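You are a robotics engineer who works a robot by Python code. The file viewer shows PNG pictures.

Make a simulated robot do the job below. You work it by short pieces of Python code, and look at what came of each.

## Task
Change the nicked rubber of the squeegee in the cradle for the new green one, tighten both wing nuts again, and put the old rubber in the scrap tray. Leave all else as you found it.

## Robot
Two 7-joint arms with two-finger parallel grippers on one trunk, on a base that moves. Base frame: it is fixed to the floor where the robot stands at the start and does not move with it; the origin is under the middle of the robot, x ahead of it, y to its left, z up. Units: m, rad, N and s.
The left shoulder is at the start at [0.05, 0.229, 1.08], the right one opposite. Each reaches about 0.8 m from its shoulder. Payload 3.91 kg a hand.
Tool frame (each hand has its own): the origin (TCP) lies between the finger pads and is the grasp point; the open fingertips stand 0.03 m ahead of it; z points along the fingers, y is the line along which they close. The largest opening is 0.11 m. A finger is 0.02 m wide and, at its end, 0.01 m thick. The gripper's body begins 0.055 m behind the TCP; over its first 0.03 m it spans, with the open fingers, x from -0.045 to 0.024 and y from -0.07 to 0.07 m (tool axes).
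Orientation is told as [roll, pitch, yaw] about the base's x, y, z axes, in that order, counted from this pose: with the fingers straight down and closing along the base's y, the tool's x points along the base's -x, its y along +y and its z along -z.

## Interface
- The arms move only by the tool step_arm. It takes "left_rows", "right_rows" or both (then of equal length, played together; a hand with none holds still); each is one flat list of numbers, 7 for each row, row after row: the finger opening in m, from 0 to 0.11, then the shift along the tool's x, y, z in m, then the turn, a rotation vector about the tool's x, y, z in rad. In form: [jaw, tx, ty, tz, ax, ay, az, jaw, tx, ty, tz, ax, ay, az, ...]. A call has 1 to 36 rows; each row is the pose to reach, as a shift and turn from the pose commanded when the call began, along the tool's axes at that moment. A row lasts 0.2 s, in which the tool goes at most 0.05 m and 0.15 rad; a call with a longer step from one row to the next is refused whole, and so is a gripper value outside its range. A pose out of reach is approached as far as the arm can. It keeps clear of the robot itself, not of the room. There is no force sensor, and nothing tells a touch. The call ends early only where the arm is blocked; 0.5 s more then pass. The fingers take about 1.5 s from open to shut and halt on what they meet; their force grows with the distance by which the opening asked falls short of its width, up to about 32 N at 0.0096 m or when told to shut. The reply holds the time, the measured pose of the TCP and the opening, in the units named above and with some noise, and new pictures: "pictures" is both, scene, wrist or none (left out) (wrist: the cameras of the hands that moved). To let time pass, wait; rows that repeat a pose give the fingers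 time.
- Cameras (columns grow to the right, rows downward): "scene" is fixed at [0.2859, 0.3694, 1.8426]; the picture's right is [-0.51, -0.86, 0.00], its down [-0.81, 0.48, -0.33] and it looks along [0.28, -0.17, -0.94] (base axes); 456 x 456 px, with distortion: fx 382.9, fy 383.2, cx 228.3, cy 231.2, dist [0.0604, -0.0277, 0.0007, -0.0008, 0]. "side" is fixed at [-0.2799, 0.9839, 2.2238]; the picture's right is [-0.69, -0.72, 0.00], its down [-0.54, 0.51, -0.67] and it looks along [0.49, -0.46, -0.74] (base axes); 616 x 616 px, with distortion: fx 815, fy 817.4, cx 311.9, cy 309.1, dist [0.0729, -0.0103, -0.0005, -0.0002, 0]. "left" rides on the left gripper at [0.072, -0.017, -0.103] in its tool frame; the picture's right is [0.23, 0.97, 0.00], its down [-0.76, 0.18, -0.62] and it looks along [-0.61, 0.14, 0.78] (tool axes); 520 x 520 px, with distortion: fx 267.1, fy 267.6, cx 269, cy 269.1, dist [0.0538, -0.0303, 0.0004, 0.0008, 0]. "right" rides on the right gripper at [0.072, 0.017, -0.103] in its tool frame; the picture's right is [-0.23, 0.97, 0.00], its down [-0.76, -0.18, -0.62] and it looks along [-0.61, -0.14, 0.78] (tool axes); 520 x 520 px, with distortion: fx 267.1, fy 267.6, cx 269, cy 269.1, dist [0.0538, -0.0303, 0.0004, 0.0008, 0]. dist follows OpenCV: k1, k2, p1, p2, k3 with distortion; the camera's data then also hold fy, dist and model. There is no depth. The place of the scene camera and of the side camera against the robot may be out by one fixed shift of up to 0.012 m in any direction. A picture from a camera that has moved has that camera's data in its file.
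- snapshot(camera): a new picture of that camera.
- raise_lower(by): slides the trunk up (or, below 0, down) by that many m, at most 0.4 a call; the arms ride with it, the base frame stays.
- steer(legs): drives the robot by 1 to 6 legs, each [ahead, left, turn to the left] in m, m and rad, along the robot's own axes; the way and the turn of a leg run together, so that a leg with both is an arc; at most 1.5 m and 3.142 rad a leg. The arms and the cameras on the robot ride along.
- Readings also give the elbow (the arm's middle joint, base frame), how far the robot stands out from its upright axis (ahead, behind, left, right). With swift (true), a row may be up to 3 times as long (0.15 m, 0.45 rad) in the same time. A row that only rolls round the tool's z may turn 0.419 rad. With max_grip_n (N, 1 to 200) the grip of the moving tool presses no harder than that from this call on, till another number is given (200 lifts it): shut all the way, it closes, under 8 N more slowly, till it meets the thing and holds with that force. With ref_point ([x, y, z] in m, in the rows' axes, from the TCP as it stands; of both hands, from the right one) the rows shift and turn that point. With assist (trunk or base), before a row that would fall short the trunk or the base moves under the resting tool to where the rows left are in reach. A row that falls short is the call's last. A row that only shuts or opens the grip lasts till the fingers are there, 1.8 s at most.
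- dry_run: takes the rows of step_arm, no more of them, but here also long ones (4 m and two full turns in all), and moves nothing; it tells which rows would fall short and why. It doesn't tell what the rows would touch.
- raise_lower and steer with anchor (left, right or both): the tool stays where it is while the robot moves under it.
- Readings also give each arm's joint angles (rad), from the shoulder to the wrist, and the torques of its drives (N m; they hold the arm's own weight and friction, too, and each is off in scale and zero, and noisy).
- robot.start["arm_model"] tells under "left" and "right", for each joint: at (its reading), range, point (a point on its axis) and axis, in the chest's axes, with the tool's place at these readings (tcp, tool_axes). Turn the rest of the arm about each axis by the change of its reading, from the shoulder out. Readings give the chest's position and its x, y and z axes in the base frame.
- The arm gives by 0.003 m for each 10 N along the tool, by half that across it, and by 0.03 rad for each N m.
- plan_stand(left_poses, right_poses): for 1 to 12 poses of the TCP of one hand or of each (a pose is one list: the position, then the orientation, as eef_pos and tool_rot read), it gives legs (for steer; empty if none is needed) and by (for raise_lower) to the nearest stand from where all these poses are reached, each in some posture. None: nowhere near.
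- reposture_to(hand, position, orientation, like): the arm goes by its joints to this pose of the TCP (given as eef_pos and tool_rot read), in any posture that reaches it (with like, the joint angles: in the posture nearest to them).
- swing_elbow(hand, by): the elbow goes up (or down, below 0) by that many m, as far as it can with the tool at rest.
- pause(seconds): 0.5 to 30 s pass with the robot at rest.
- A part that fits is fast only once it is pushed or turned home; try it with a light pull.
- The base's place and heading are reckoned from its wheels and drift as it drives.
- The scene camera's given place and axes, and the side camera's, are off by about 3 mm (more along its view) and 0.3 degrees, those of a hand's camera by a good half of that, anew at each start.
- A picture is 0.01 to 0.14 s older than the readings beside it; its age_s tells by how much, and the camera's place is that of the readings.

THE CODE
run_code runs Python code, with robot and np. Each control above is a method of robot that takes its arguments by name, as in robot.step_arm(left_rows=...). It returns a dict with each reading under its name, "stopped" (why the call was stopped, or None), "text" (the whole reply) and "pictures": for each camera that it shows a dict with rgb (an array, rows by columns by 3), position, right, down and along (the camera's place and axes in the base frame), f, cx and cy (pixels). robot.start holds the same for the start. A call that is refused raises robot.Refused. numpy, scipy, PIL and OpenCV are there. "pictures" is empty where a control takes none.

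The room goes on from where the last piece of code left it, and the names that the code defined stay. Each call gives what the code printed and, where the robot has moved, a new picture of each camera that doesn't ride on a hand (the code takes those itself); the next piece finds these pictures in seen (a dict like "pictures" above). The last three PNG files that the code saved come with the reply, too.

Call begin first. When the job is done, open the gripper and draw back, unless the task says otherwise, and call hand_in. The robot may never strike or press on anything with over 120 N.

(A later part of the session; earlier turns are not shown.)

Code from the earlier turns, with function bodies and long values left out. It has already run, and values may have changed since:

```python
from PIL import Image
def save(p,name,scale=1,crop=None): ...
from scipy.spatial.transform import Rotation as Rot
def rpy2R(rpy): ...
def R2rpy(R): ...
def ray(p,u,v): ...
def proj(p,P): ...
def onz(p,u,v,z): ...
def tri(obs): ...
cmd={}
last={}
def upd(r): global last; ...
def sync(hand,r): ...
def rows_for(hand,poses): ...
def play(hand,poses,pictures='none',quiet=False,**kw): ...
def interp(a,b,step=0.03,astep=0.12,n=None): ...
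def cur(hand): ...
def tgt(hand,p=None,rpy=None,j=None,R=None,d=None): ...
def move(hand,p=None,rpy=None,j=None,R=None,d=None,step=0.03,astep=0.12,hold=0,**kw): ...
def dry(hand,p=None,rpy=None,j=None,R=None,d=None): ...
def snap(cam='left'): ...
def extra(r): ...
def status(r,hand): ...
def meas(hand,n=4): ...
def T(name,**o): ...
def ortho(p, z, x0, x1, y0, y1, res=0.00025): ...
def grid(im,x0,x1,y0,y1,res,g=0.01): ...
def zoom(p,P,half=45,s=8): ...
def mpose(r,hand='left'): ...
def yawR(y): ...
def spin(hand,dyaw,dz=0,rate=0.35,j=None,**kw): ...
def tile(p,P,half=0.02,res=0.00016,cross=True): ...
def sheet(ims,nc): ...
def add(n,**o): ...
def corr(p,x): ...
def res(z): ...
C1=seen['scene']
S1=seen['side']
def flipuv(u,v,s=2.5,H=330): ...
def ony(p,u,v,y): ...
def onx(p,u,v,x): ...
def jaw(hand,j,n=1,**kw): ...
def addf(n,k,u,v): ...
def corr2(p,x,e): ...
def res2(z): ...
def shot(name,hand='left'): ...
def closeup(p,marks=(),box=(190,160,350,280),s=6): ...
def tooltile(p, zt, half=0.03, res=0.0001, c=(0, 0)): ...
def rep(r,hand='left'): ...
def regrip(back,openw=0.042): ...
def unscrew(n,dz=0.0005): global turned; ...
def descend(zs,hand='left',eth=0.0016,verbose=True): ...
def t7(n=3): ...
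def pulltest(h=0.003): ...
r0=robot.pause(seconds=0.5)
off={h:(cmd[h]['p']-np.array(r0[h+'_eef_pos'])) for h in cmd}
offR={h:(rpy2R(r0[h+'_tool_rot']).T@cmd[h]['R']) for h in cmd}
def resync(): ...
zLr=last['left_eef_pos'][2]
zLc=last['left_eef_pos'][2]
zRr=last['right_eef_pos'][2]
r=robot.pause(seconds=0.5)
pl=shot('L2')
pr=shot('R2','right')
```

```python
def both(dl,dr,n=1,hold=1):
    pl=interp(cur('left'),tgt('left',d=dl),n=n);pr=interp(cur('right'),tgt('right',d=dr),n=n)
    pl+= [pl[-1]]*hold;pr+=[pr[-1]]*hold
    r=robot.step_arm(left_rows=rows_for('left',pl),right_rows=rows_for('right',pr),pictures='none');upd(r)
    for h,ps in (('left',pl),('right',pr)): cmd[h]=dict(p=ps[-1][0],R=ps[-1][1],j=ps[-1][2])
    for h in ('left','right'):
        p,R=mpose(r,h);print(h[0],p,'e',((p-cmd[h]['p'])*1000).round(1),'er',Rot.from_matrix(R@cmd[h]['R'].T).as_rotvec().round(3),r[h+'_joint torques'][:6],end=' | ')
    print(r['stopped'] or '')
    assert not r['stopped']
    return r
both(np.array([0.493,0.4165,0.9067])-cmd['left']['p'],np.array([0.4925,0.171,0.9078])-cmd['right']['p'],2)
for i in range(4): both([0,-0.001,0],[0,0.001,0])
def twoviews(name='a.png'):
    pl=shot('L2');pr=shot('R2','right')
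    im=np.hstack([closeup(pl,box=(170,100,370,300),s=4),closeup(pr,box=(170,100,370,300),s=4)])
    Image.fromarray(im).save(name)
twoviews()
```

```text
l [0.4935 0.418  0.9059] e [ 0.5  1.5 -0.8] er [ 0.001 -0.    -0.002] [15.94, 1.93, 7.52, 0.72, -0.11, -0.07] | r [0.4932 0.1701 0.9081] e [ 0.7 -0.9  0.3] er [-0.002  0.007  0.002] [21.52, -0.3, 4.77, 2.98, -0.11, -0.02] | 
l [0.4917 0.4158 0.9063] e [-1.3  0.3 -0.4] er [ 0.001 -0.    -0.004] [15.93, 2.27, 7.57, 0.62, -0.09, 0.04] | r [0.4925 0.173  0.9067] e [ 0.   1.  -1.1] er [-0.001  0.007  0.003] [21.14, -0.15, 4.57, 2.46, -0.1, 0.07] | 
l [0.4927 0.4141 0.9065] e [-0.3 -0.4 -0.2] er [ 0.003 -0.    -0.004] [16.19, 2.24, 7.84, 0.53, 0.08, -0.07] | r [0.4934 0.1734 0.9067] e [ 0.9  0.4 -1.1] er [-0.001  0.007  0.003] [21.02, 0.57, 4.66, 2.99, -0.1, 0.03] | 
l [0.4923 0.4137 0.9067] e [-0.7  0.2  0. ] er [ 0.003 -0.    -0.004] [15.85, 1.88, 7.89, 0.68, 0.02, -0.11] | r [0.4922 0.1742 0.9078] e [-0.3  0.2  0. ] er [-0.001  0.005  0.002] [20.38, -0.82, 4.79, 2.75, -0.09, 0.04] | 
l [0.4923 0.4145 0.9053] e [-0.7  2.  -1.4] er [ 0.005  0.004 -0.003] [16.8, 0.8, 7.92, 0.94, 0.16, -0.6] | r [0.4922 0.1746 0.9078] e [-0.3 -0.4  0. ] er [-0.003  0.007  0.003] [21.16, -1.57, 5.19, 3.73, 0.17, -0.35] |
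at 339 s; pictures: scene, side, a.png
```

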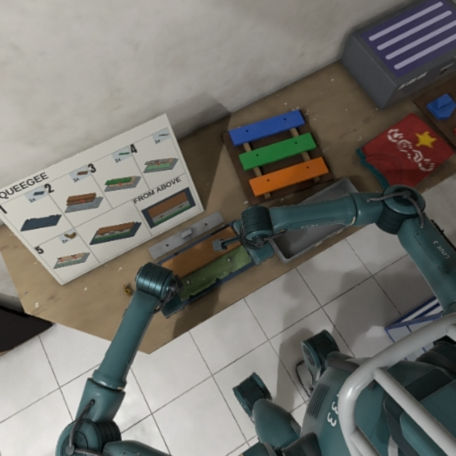

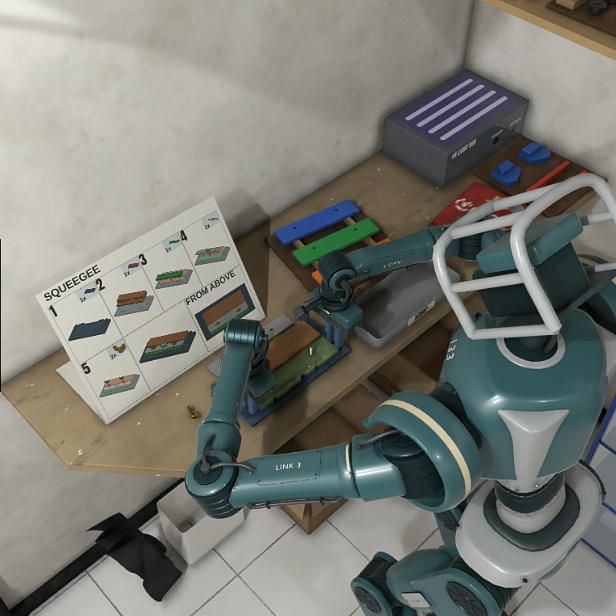

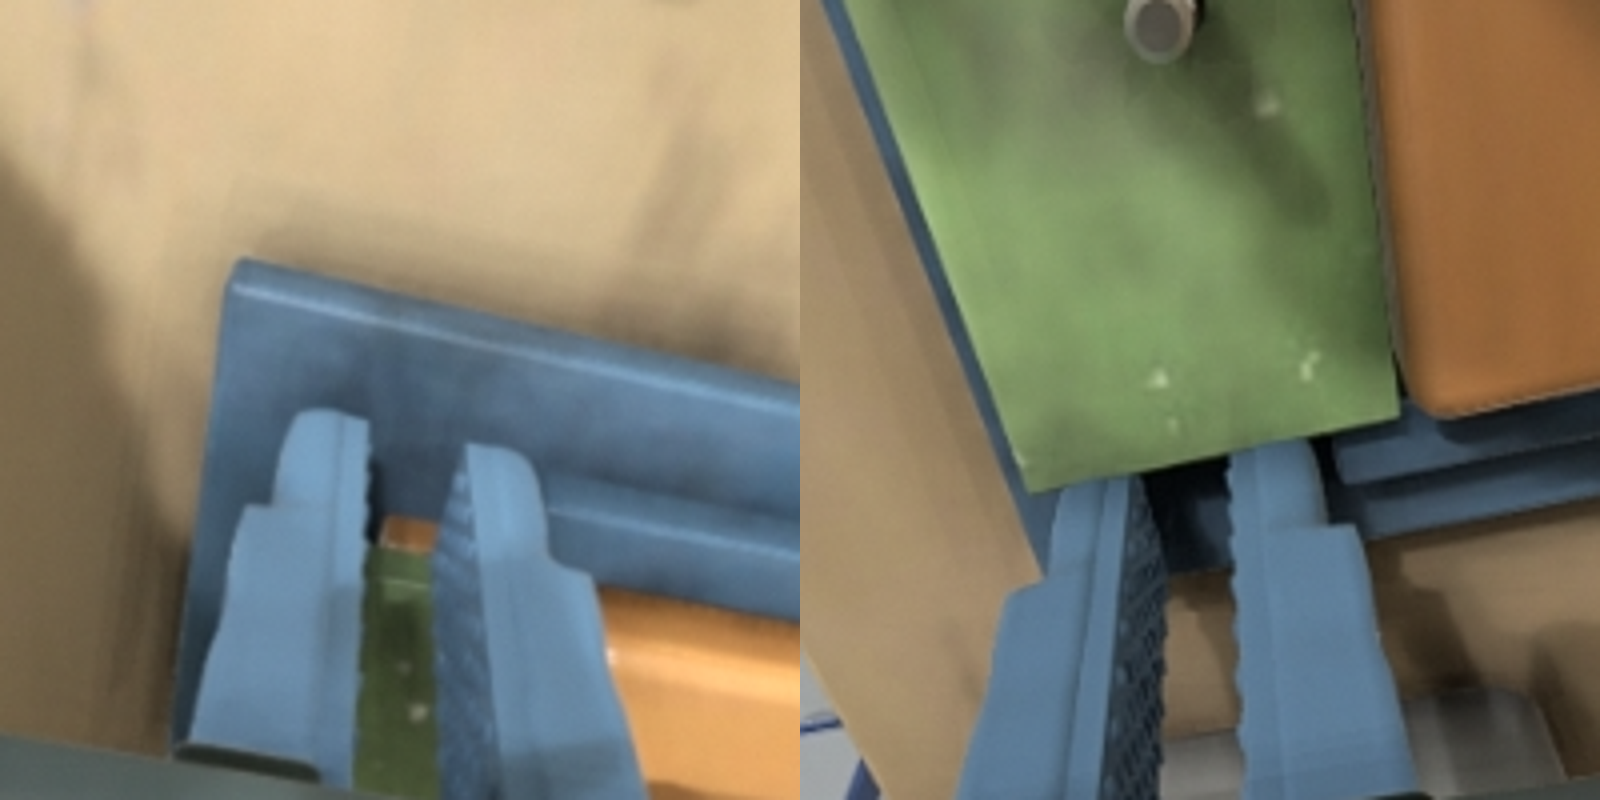

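```python
both([0,-0.0008,0],[0,0.0012,0])
both([0,-0.0008,0],[0,0.001,0])
for i in range(3): both([0,0,0.003],[0,0,0.003],2)
twoviews()
s=robot.snapshot(camera='side')['pictures']['side'];save(s,'b.png',5,(200,290,380,440))
```

```text
l [0.4924 0.4146 0.9053] e [-0.6  2.9 -1.4] er [ 0.009  0.002 -0.002] [16.44, -0.14, 7.64, 1.58, 0.47, -0.78] | r [0.4928 0.1735 0.9079] e [ 0.3 -2.7  0.1] er [-0.008  0.006  0.002] [21.34, -2.05, 5.12, 3.72, 0.17, -0.7] | 
l [0.4928 0.4145 0.9054] e [-0.2  3.6 -1.3] er [ 0.009  0.004 -0.003] [16.9, 0.01, 8.19, 1.67, 0.5, -1.29] | r [0.4927 0.1737 0.9079] e [ 0.2 -3.5  0.1] er [-0.012  0.007  0.002] [20.98, -2.99, 5.3, 3.89, 0.35, -0.99] | 
l [0.4918 0.4143 0.9078] e [-1.2  3.4 -1.9] er [ 0.011  0.004 -0.001] [17.1, -0.46, 9.09, 2.2, 0.78, -1.29] | r [0.4921 0.1763 0.9103] e [-0.4 -0.9 -0.5] er [-0.014  0.007  0.004] [21.57, -2.73, 5.67, 4.12, 0.42, -0.96] | 
l [0.4931 0.4146 0.9113] e [ 0.1  3.7 -1.4] er [ 0.011  0.004 -0.001] [16.77, -0.72, 8.8, 1.8, 0.82, -1.49] | r [0.493  0.1746 0.9129] e [ 0.5 -2.6 -0.9] er [-0.014  0.007  0.004] [21.73, -2.68, 5.8, 4.62, 0.46, -1.06] | 
l [0.4924 0.4146 0.9144] e [-0.6  3.7 -1.3] er [ 0.011  0.004 -0.003] [17.0, -1.08, 9.2, 1.67, 0.74, -1.34] | r [0.4918 0.1734 0.9147] e [-0.7 -3.8 -2.1] er [-0.014  0.007  0.004] [21.32, -1.98, 5.74, 4.2, 0.46, -1.02] |
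at 342 s; pictures: scene, side, a.png, b.png
```

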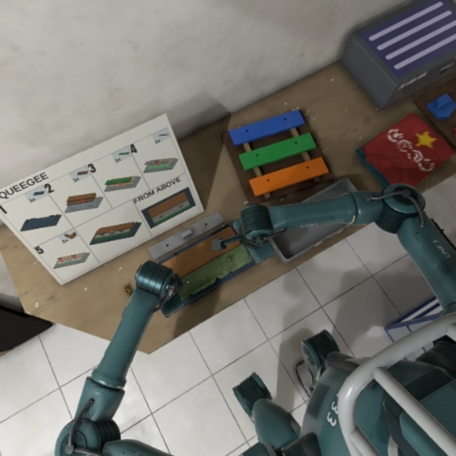

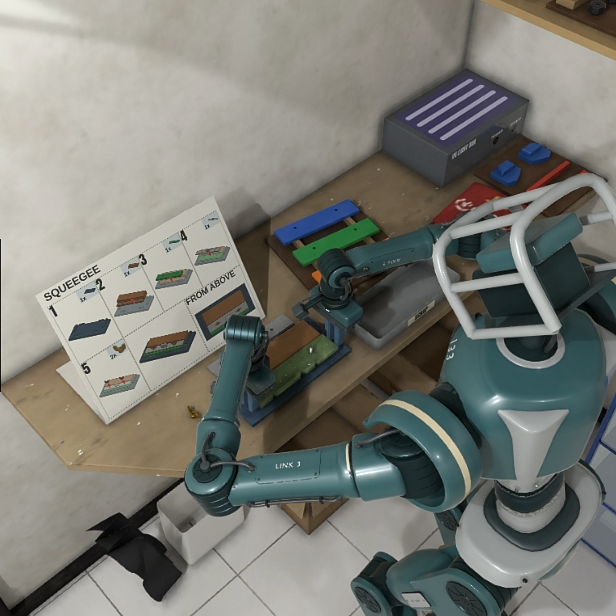

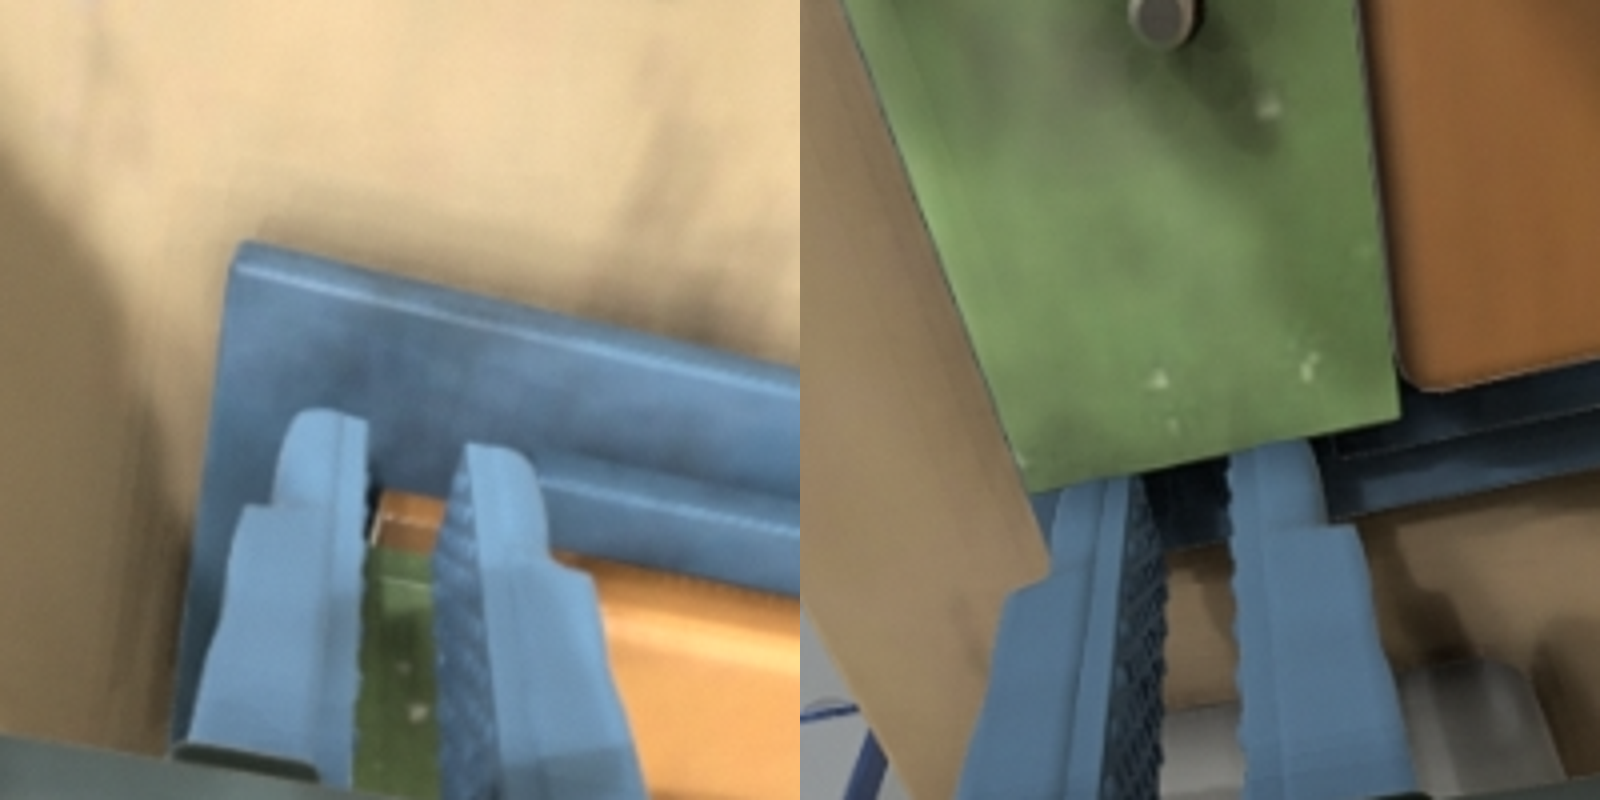

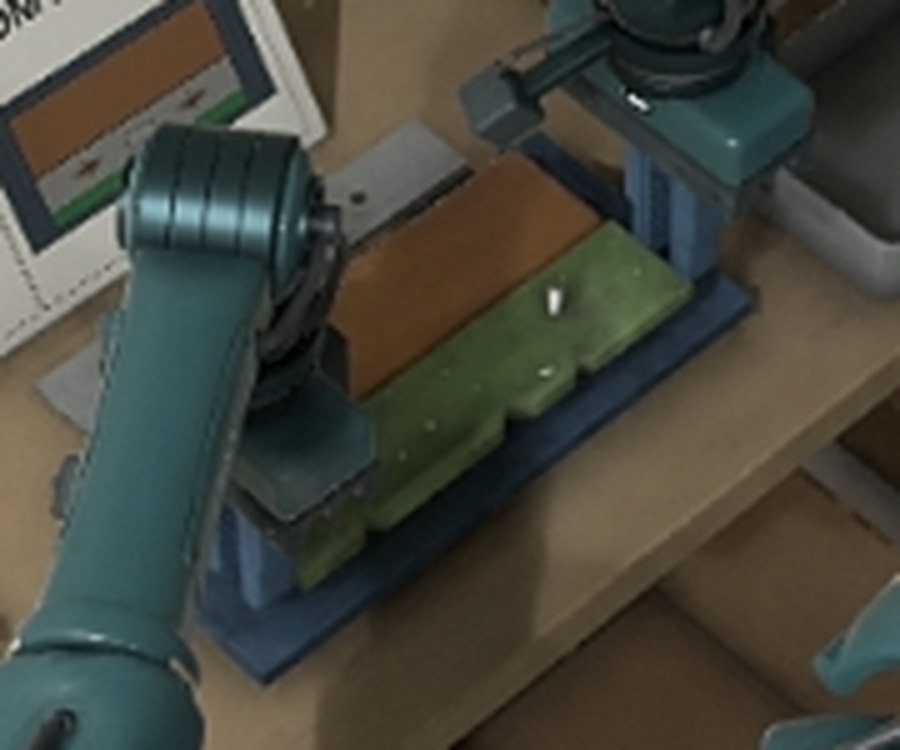

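```python
both([0,-0.0006,0],[0,0.0006,0])
for i in range(6): both([0,0,0.005],[0,0,0.005],3)
twoviews()
s=robot.snapshot(camera='side')['pictures']['side'];save(s,'b.png',5,(200,290,380,440))
```

```text
l [0.4922 0.4145 0.9146] e [-0.8  4.2 -1.1] er [ 0.015  0.004 -0.   ] [17.35, -2.25, 8.91, 2.36, 0.94, -1.72] | r [0.4926 0.1739 0.9159] e [ 0.1 -3.9 -0.9] er [-0.014  0.008 -0.   ] [21.66, -3.13, 5.87, 3.83, 0.37, -1.26] | 
l [0.4914 0.4135 0.9193] e [-1.6  3.2 -1.4] er [0.013 0.003 0.001] [17.4, -1.39, 8.74, 1.49, 0.8, -1.36] | r [0.4933 0.1743 0.9201] e [ 0.8 -3.5 -1.7] er [-0.012  0.009  0.001] [21.29, -2.74, 5.85, 4.26, 0.38, -1.01] | 
l [0.4933 0.4153 0.9253] e [ 0.3  5.  -0.4] er [0.013 0.004 0.002] [17.4, -1.24, 9.07, 2.12, 0.87, -1.65] | r [0.4929 0.1739 0.9259] e [ 0.4 -3.9 -0.9] er [-0.014  0.007  0.004] [22.42, -2.4, 6.39, 4.66, 0.53, -1.11] | 
l [0.4931 0.414  0.9296] e [ 0.1  3.7 -1.1] er [0.013 0.004 0.002] [17.21, -1.67, 8.9, 1.42, 0.85, -1.56] | r [0.4933 0.1744 0.9305] e [ 0.8 -3.4 -1.3] er [-0.014  0.009  0.004] [21.54, -2.84, 5.8, 3.93, 0.45, -1.09] | 
l [0.4931 0.4136 0.934 ] e [ 0.1  3.3 -1.7] er [ 0.013  0.004 -0.   ] [16.75, -1.45, 8.9, 1.54, 0.84, -1.63] | r [0.4924 0.1745 0.9354] e [-0.1 -3.3 -1.4] er [-0.014  0.009  0.002] [20.87, -2.56, 5.89, 3.8, 0.42, -1.19] | 
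l [0.4922 0.4139 0.9399] e [-0.8  3.6 -0.8] er [ 0.013  0.004 -0.   ] [17.3, -0.67, 8.68, 1.34, 0.81, -1.65] | r [0.4936 0.1756 0.9398] e [ 1.1 -2.2 -2. ] er [-0.014  0.009  0.002] [21.8, -2.52, 5.61, 4.03, 0.43, -1.16] | 
l [0.4921 0.4141 0.9438] e [-0.9  3.8 -1.9] er [0.013 0.004 0.002] [17.53, -1.56, 8.68, 1.26, 0.82, -1.62] | r [0.493  0.1755 0.9461] e [ 0.5 -2.3 -0.7] er [-0.014  0.009  0.002] [21.63, -2.16, 6.0, 3.89, 0.46, -1.16] |
at 349 s; pictures: scene, side, a.png, b.png
```

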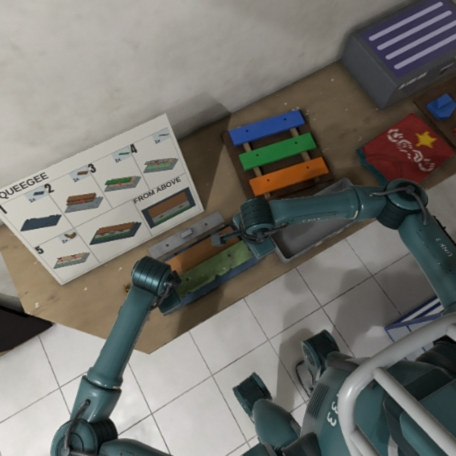

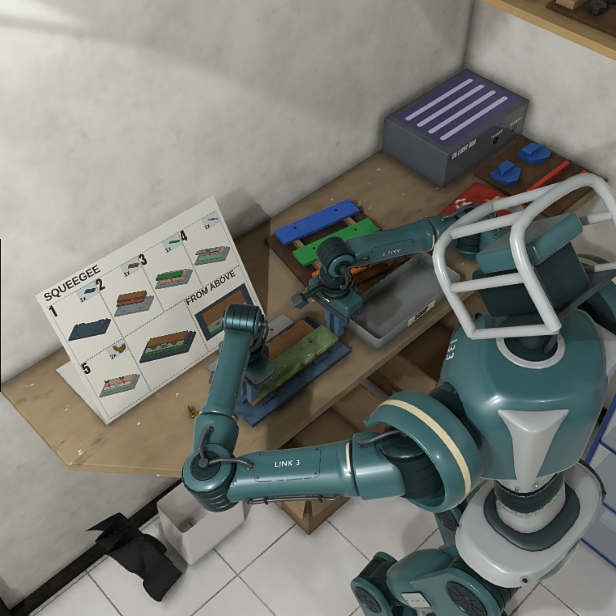

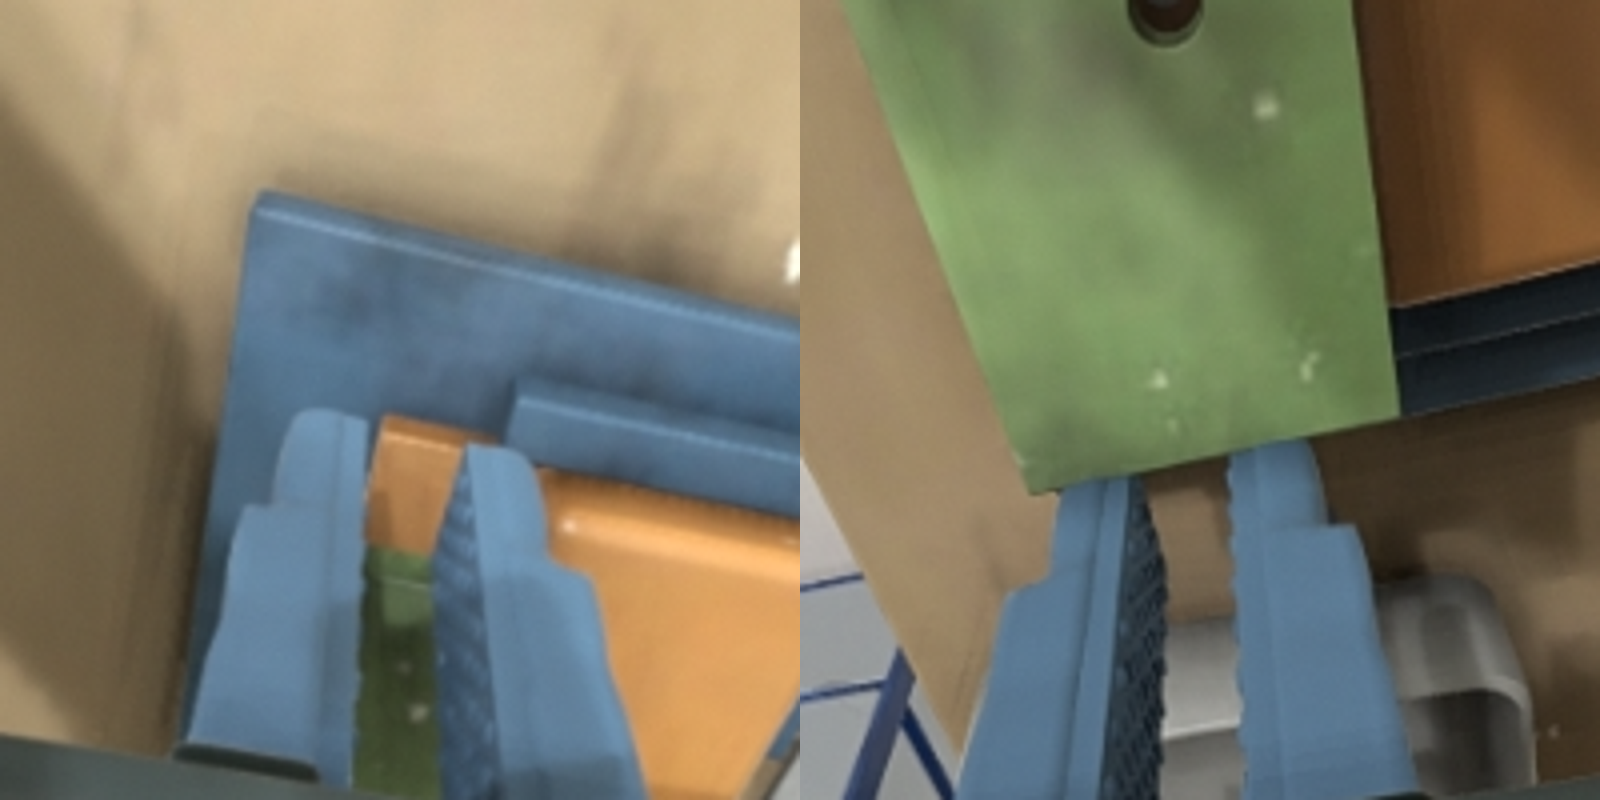

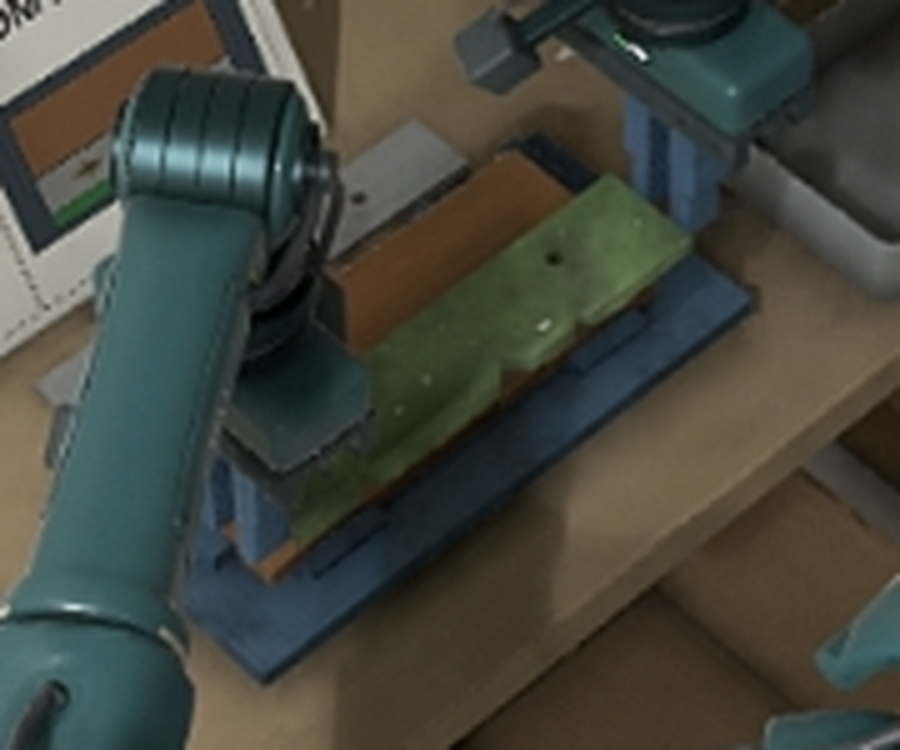

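```python
for i in range(3): both([0.019,0,0],[0.019,0,0],5)
both([0,0,-0.016],[0,0,-0.016],6)
for i in range(4): both([0,0,-0.0015],[0,0,-0.0015],1)
twoviews()
s=robot.snapshot(camera='side')['pictures']['side'];save(s,'b.png',5,(200,290,380,440))
```

```text
l [0.5107 0.4144 0.9451] e [-1.3  4.1 -0.6] er [ 0.013  0.004 -0.   ] [17.65, -1.77, 9.0, 1.86, 0.88, -1.68] | r [0.5118 0.1747 0.9458] e [ 0.3 -3.1 -1. ] er [-0.014  0.009  0.002] [21.65, -2.61, 5.23, 4.38, 0.48, -1.23] | 
l [0.5302 0.4141 0.9437] e [-0.8  3.8 -2. ] er [ 0.013  0.004 -0.   ] [19.0, -1.53, 9.0, 2.07, 0.96, -1.49] | r [0.5314 0.1742 0.9461] e [ 0.9 -3.6 -0.7] er [-0.014  0.009  0.002] [22.6, -3.04, 6.05, 4.17, 0.6, -1.13] | 
l [0.5492 0.4138 0.9425] e [-0.8  3.5 -3.2] er [ 0.013  0.006 -0.   ] [19.09, -2.55, 8.82, 1.59, 0.98, -1.4] | r [0.5495 0.1747 0.9458] e [ 0.  -3.1 -1. ] er [-0.014  0.009  0.002] [23.37, -2.58, 5.64, 4.77, 0.72, -1.01] | 
l [0.5491 0.4141 0.9279] e [-0.9  3.8 -1.8] er [ 0.011  0.003 -0.001] [18.81, -1.82, 8.67, 1.86, 0.84, -1.35] | r [0.5497 0.1742 0.9294] e [ 0.2 -3.6 -1.4] er [-0.011  0.007  0.002] [22.72, -2.68, 5.33, 4.3, 0.66, -0.95] | 
l [0.55   0.4125 0.9261] e [ 0.   2.2 -2.1] er [ 0.011  0.003 -0.001] [18.23, -1.15, 8.77, 1.57, 0.89, -1.27] | r [0.5503 0.1735 0.9274] e [ 0.8 -4.3 -1.9] er [-0.011  0.007  0.002] [22.85, -3.18, 5.33, 4.46, 0.67, -0.99] | 
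l [0.5498 0.4153 0.9243] e [-0.2  5.  -2.4] er [0.012 0.003 0.001] [18.38, -2.65, 8.65, 1.98, 0.96, -1.5] | r [0.5508 0.1747 0.9261] e [ 1.3 -3.1 -1.7] er [-0.013  0.008 -0.   ] [23.18, -2.65, 5.37, 4.4, 0.68, -1.03] | 
l [0.5494 0.4132 0.9227] e [-0.6  2.9 -2.5] er [ 0.013  0.003 -0.   ] [18.11, -1.41, 8.81, 2.09, 0.91, -1.36] | r [0.5503 0.1744 0.924 ] e [ 0.8 -3.4 -2.3] er [-0.013  0.007 -0.001] [23.04, -3.16, 5.72, 4.79, 0.71, -1.05] | 
l [0.5493 0.4131 0.9225] e [-0.7  2.8 -1.2] er [0.013 0.003 0.001] [18.12, -2.17, 8.6, 2.03, 1.01, -1.44] | r [0.5506 0.1743 0.9236] e [ 1.1 -3.5 -1.2] er [-0.013  0.007 -0.001] [22.69, -2.85, 5.31, 4.9, 0.68, -1.0] |
at 358 s; pictures: scene, side, a.png, b.png
```

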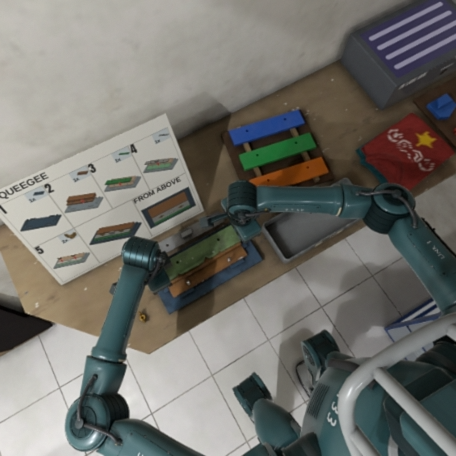

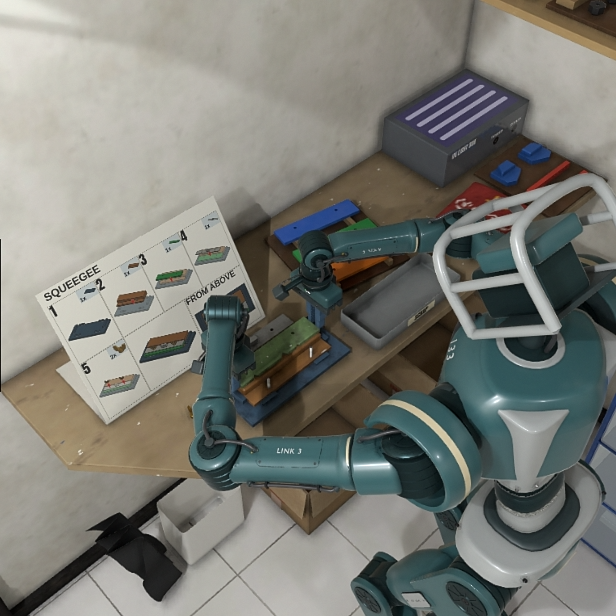

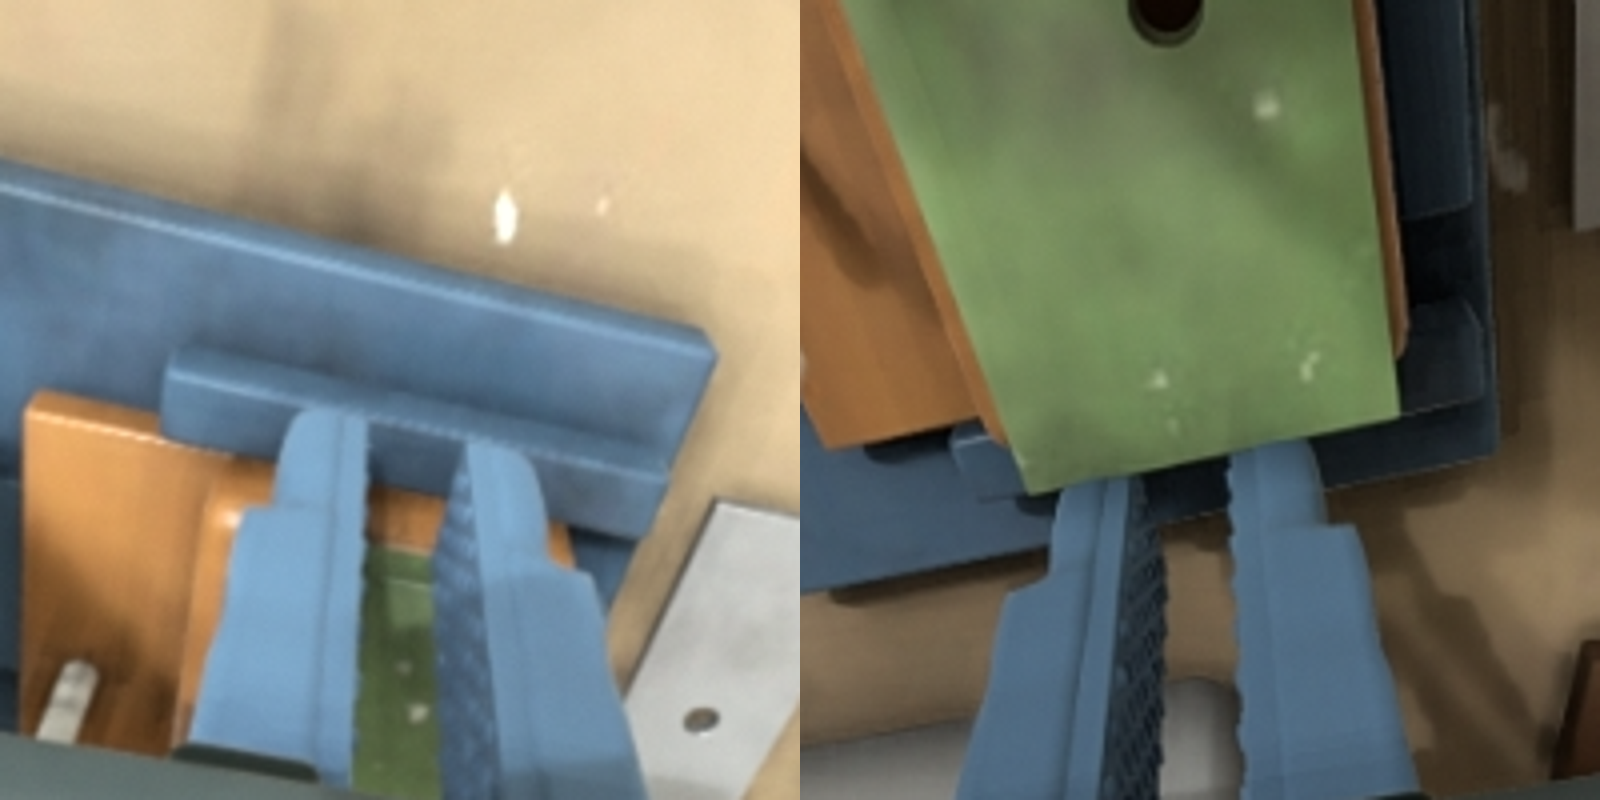

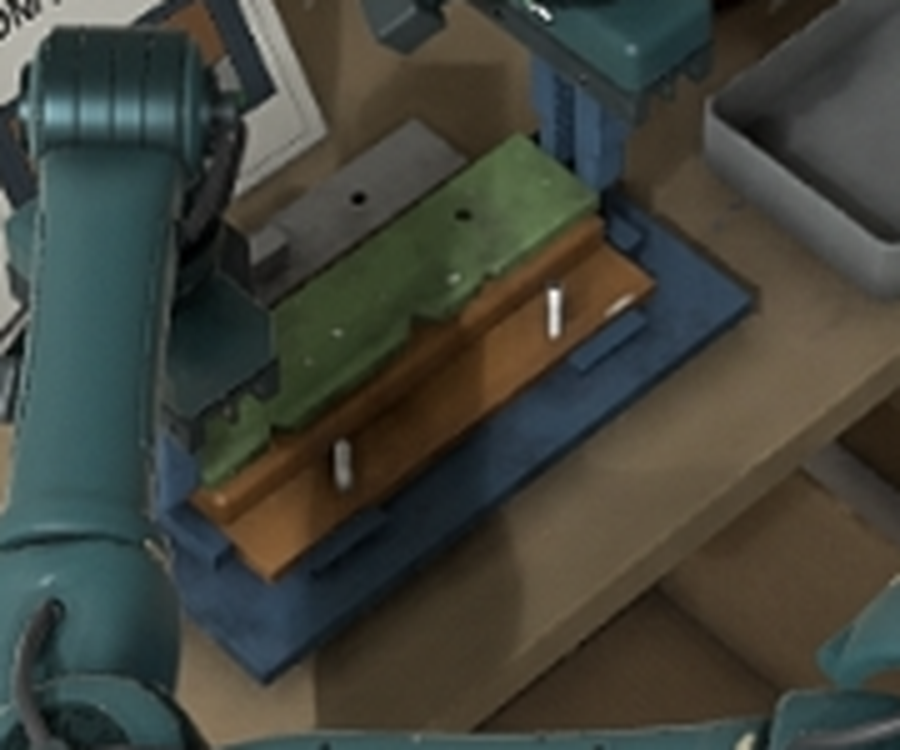

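```python
for i in range(3): r=both([0,0,-0.001],[0,0,-0.001],1)
for i in range(3): both([0,0.002,0],[0,-0.002,0],2)
both([0,0.005,0.04],[0,-0.005,0.04],4)
move('right',[0.45,-0.02,1.05],quiet=True)
move('right',[0.42,-0.08,1.06],[0,0,0],j=0.11)
move('left',[0.53,0.40,0.98],j=0.08,quiet=True)
spin('left',-np.pi,quiet=True)
move('left',[0.552,0.294,0.96],[0,0,np.pi/2],hold=2)
p=shot('o2');Image.fromarray(closeup(p,box=(0,0,520,330),s=2)).save('a.png')
Image.fromarray(grid(ortho(p,0.901,0.48,0.61,0.14,0.45,0.0002),0.48,0.61,0.14,0.45,0.0002,0.01)).save('b.png')
```

```text
l [0.5493 0.4131 0.9225] e [-0.7  2.8 -0.2] er [ 0.013  0.002 -0.   ] [16.96, -1.48, 7.87, 1.96, 0.77, -1.5] | r [0.5506 0.1742 0.9235] e [ 1.1 -3.6 -0.3] er [-0.011  0.007  0.001] [21.38, -2.63, 4.79, 4.58, 0.59, -1.06] | 
l [0.5493 0.4131 0.9225] e [-0.7  2.8  0.8] er [0.013 0.002 0.001] [16.28, -2.73, 6.82, 1.86, 1.04, -1.57] | r [0.5506 0.1742 0.9235] e [ 1.1 -3.6  0.7] er [-0.011  0.006 -0.001] [19.35, -3.16, 4.37, 4.68, 0.96, -1.16] | 
l [0.5492 0.4131 0.9224] e [-0.8  2.8  1.7] er [0.013 0.    0.001] [14.7, -2.55, 6.29, 1.97, 1.14, -1.66] | r [0.5506 0.1742 0.9235] e [ 1.1 -3.6  1.7] er [-0.009  0.006 -0.001] [18.19, -3.19, 4.44, 4.71, 0.97, -1.12] | 
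l [0.5494 0.4151 0.9218] e [-0.6  2.8  1.1] er [ 0.009 -0.    -0.   ] [15.36, -0.23, 6.72, 1.29, 0.56, -1.1] | r [0.5496 0.1751 0.9236] e [ 0.1 -0.7  1.8] er [-0.008  0.003  0.004] [18.94, -1.17, 4.12, 3.69, 0.58, -0.59] | 
l [0.5493 0.4138 0.9221] e [-0.7 -0.5  1.4] er [ 0.001 -0.    -0.004] [16.49, 2.33, 6.92, 0.16, -0.01, -0.34] | r [0.5482 0.1739 0.9226] e [-1.3  0.1  0.8] er [-0.002  0.005  0.002] [21.19, 0.03, 4.3, 2.3, 0.07, -0.1] | 
l [0.5493 0.414  0.9221] e [-0.7 -2.3  1.4] er [-0.003 -0.001 -0.005] [16.07, 2.86, 6.42, 0.11, -0.22, 0.18] | r [0.5486 0.1715 0.9208] e [-0.9 -0.3 -1. ] er [-0.001  0.006  0.004] [22.73, 0.57, 4.6, 2.53, -0.06, 0.07] | 
l [0.5488 0.4214 0.9595] e [-1.2  0.1 -1.2] er [ 0.002  0.002 -0.003] [18.58, 1.99, 7.83, 0.09, -0.06, 0.01] | r [0.5497 0.1679 0.9634] e [0.2 1.1 1.6] er [-0.     0.004  0.003] [22.97, 0.58, 4.92, 1.81, -0.05, 0.06] | 
t 367.8 right pos [ 0.4205 -0.0796  1.0603] rot [0.003 0.006 0.005] w 0.1097 err [0.0005 0.0004 0.0003] stopped None ["right joints allow a turn about the tool's z of: [5.236, -0.698]"]
   q [1.428, 1.126, -1.178, 2.051, -1.496, 1.833, -2.22] tau [14.06, 1.0, 4.91, -0.1, -0.03, 0.14, -0.12]
t 372.8 left pos [0.5492 0.2932 0.9601] rot [ 0.003 -0.004  1.563] w 0.0804 err [-0.0028 -0.0008  0.0001] stopped None ["left joints allow a turn about the tool's z of: [2.269, -3.665]"]
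   q [1.374, 0.391, -1.389, 1.403, -1.768, 1.648, -0.595] tau [19.32, 1.05, 7.89, 0.2, -0.08, -0.11, -0.16]
at 373 s; pictures: scene, side, a.png, b.png
```

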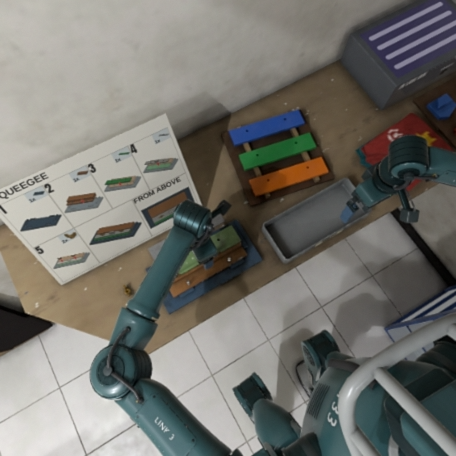

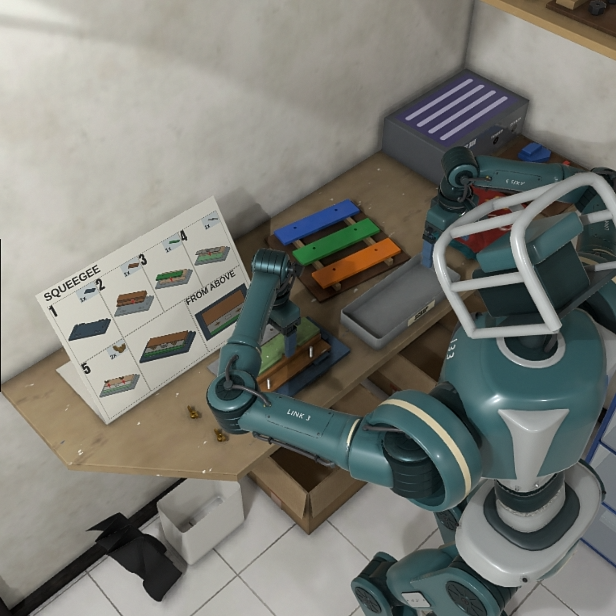

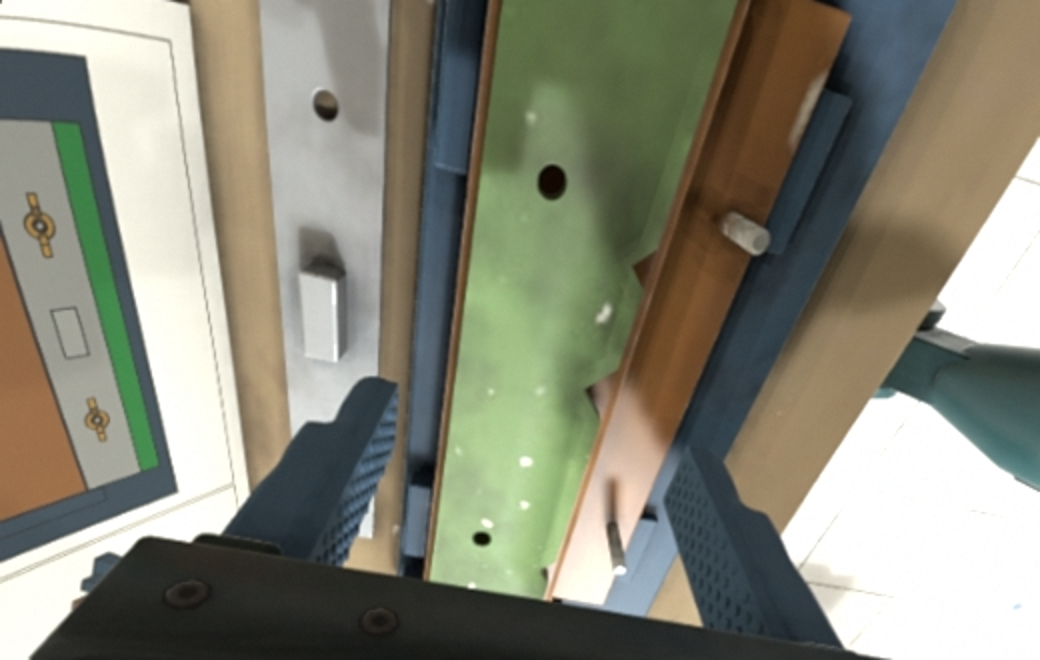

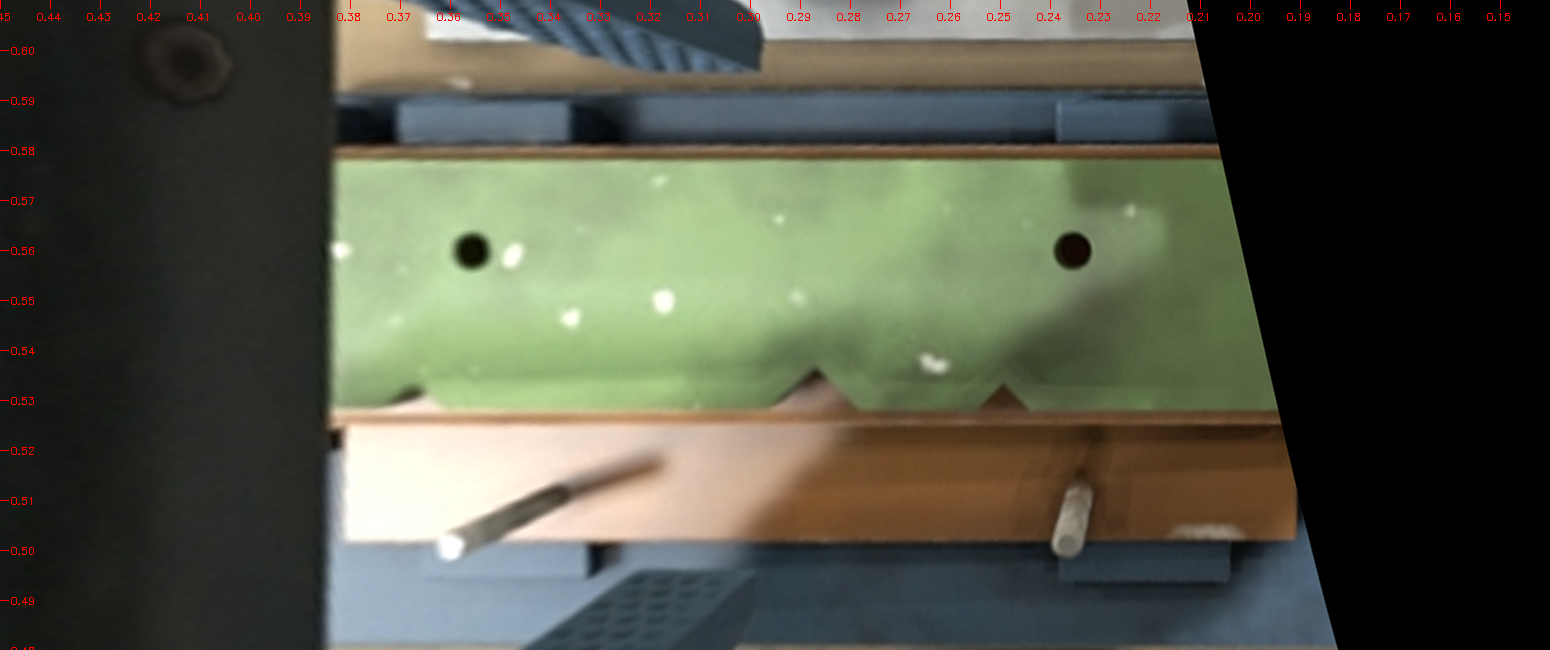

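```python
def Cx(u,v): return (C1,130+(u+.5)/4-.5,90+(v+.5)/4-.5)
def Sx(u,v): return (S1,200+(u+.5)/4-.5,180+(v+.5)/4-.5)
for n,c,s in (('g hL',(509,260),(456,271)),('g hR',(664,211),(622,198)),('g farL',(437,259),(371,287)),('g farR',(722,172),(672,153)),('g nearR',(747,228),(720,200)),('o hL',(553,360),(536,357)),('b hL',(468,163),(380,191)),('tray farL',(535,542),(567,523)),('tray farR',(866,354),(897,288)),('tray nearR',(963,470),(1040,385)),('tray nearL',(622,680),(713,640))):
    print(n,tri([Cx(*c),Sx(*s)]))
move('left',[0.50,0.50,1.02],[0,0,0.6],quiet=True)
print(robot.plan_stand(right_poses=[[0.553,0.306,0.924,0,0,-1.57],[0.48,-0.03,0.89,0,0,-1.57],[0.71,-0.01,0.91,0,0,-1.75],[0.71,-0.01,0.98,0,0,-1.75],[0.496,0.294,0.92,0,0,-1.57]])['text'])
```

```text
g hL (array([0.7241, 0.0183, 0.8989]), [0.0013, 0.0013])
g hR (array([ 0.7   , -0.0957,  0.9008]), [0.0008, 0.0008])
g farL (array([0.7539, 0.0589, 0.8919]), [0.0013, 0.0013])
g farR (array([ 0.7061, -0.1474,  0.901 ]), [0.0022, 0.0022])
g nearR (array([ 0.6597, -0.1389,  0.8986]), [0.0009, 0.0009])
o hL (array([0.6438, 0.0321, 0.8956]), [0.0008, 0.0008])
b hL (array([0.8081, 0.0007, 0.8953]), [0.0018, 0.0018])
tray farL (array([0.5351, 0.1163, 0.9053]), [0.0007, 0.0007])
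tray farR (array([ 0.5344, -0.1511,  0.9042]), [0.0017, 0.0017])
tray nearR (array([ 0.4361, -0.1649,  0.8863]), [0.0017, 0.0017])
tray nearL (array([0.4289, 0.1155, 0.8975]), [0.0011, 0.0011])
legs: [[0.15, 0.0, 0.0]]
by: 0.0
at 375 s; pictures: scene, side
```

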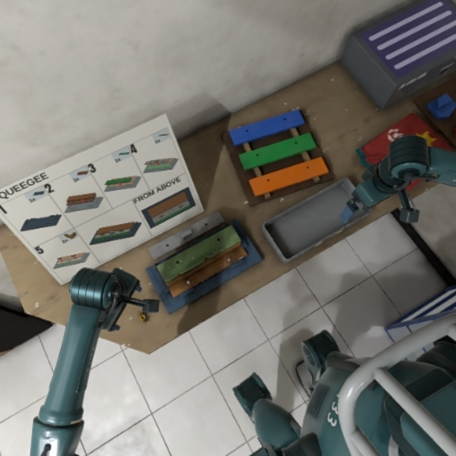

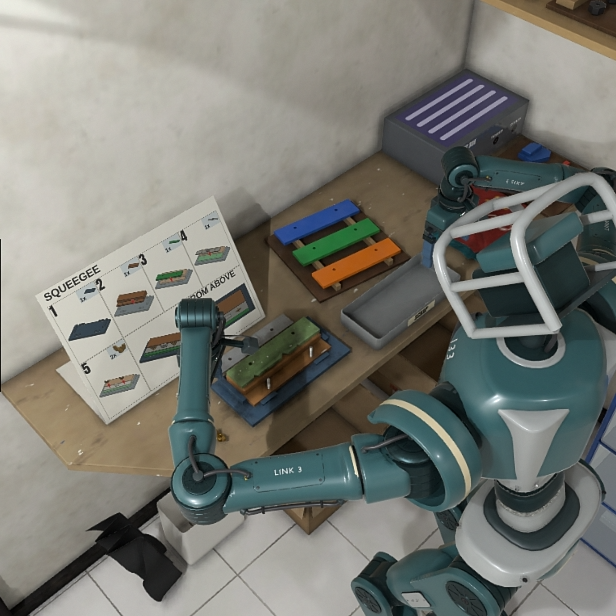

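```python
move('left',[0.44,0.56,1.02],[0,0,0.6],quiet=True)
r0=robot.pause(seconds=0.5)
off={h:np.zeros(3) for h in cmd};offR={h:np.eye(3) for h in cmd}
print({h:(cmd[h]['p']-np.array(r0[h+'_eef_pos'])) for h in cmd})
r=robot.steer(legs=[[0.10,0.0,0]]);print(r['robot x, y, heading'],r['stopped'],r['stands out'])
resync()
dry('right',[0.553,0.306,0.924],[0,0,-np.pi/2]);dry('right',[0.705,-0.037,0.91],[0,0,-np.pi/2-0.2]);dry('right',[0.496,0.294,0.92],[0,0,-np.pi/2]);dry('right',[0.485,-0.02,0.89],[0,0,-np.pi/2])
move('right',[0.53,0.1,1.02],[0,0,-np.pi/2],j=0.075,quiet=True)
move('right',[0.553,0.306,0.98],[0,0,-np.pi/2],quiet=True)
move('right',[0.553,0.306,0.945],step=0.012,hold=2)
p=shot('o3','right');Image.fromarray(closeup(p,box=(0,0,520,330),s=2)).save('a.png')
Image.fromarray(grid(ortho(p,0.901,0.48,0.61,0.14,0.45,0.0002),0.48,0.61,0.14,0.45,0.0002,0.01)).save('b.png')
```

```text
{'left': array([-0.0015,  0.0002, -0.0008]), 'right': array([-0.0009, -0.0007, -0.0002])}
[0.1299, 0.202, 0.001] None [0.464, 0.295, 0.583, 0.569]
every row is in reach
every row is in reach
every row is in reach
every row is in reach
t 385.0 right pos [0.5518 0.3049 0.9459] rot [-0.006  0.    -1.567] w 0.0754 err [-0.0012 -0.0011  0.0009] stopped None ["right joints allow a turn about the tool's z of: [3.316, -2.793]"]
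   q [1.407, -0.061, -1.522, 1.354, -1.738, 1.593, -0.162] tau [21.02, 0.2, 4.7, 1.57, -0.1, 0.03, -0.12]
at 385 s; pictures: scene, side, a.png, b.png
```

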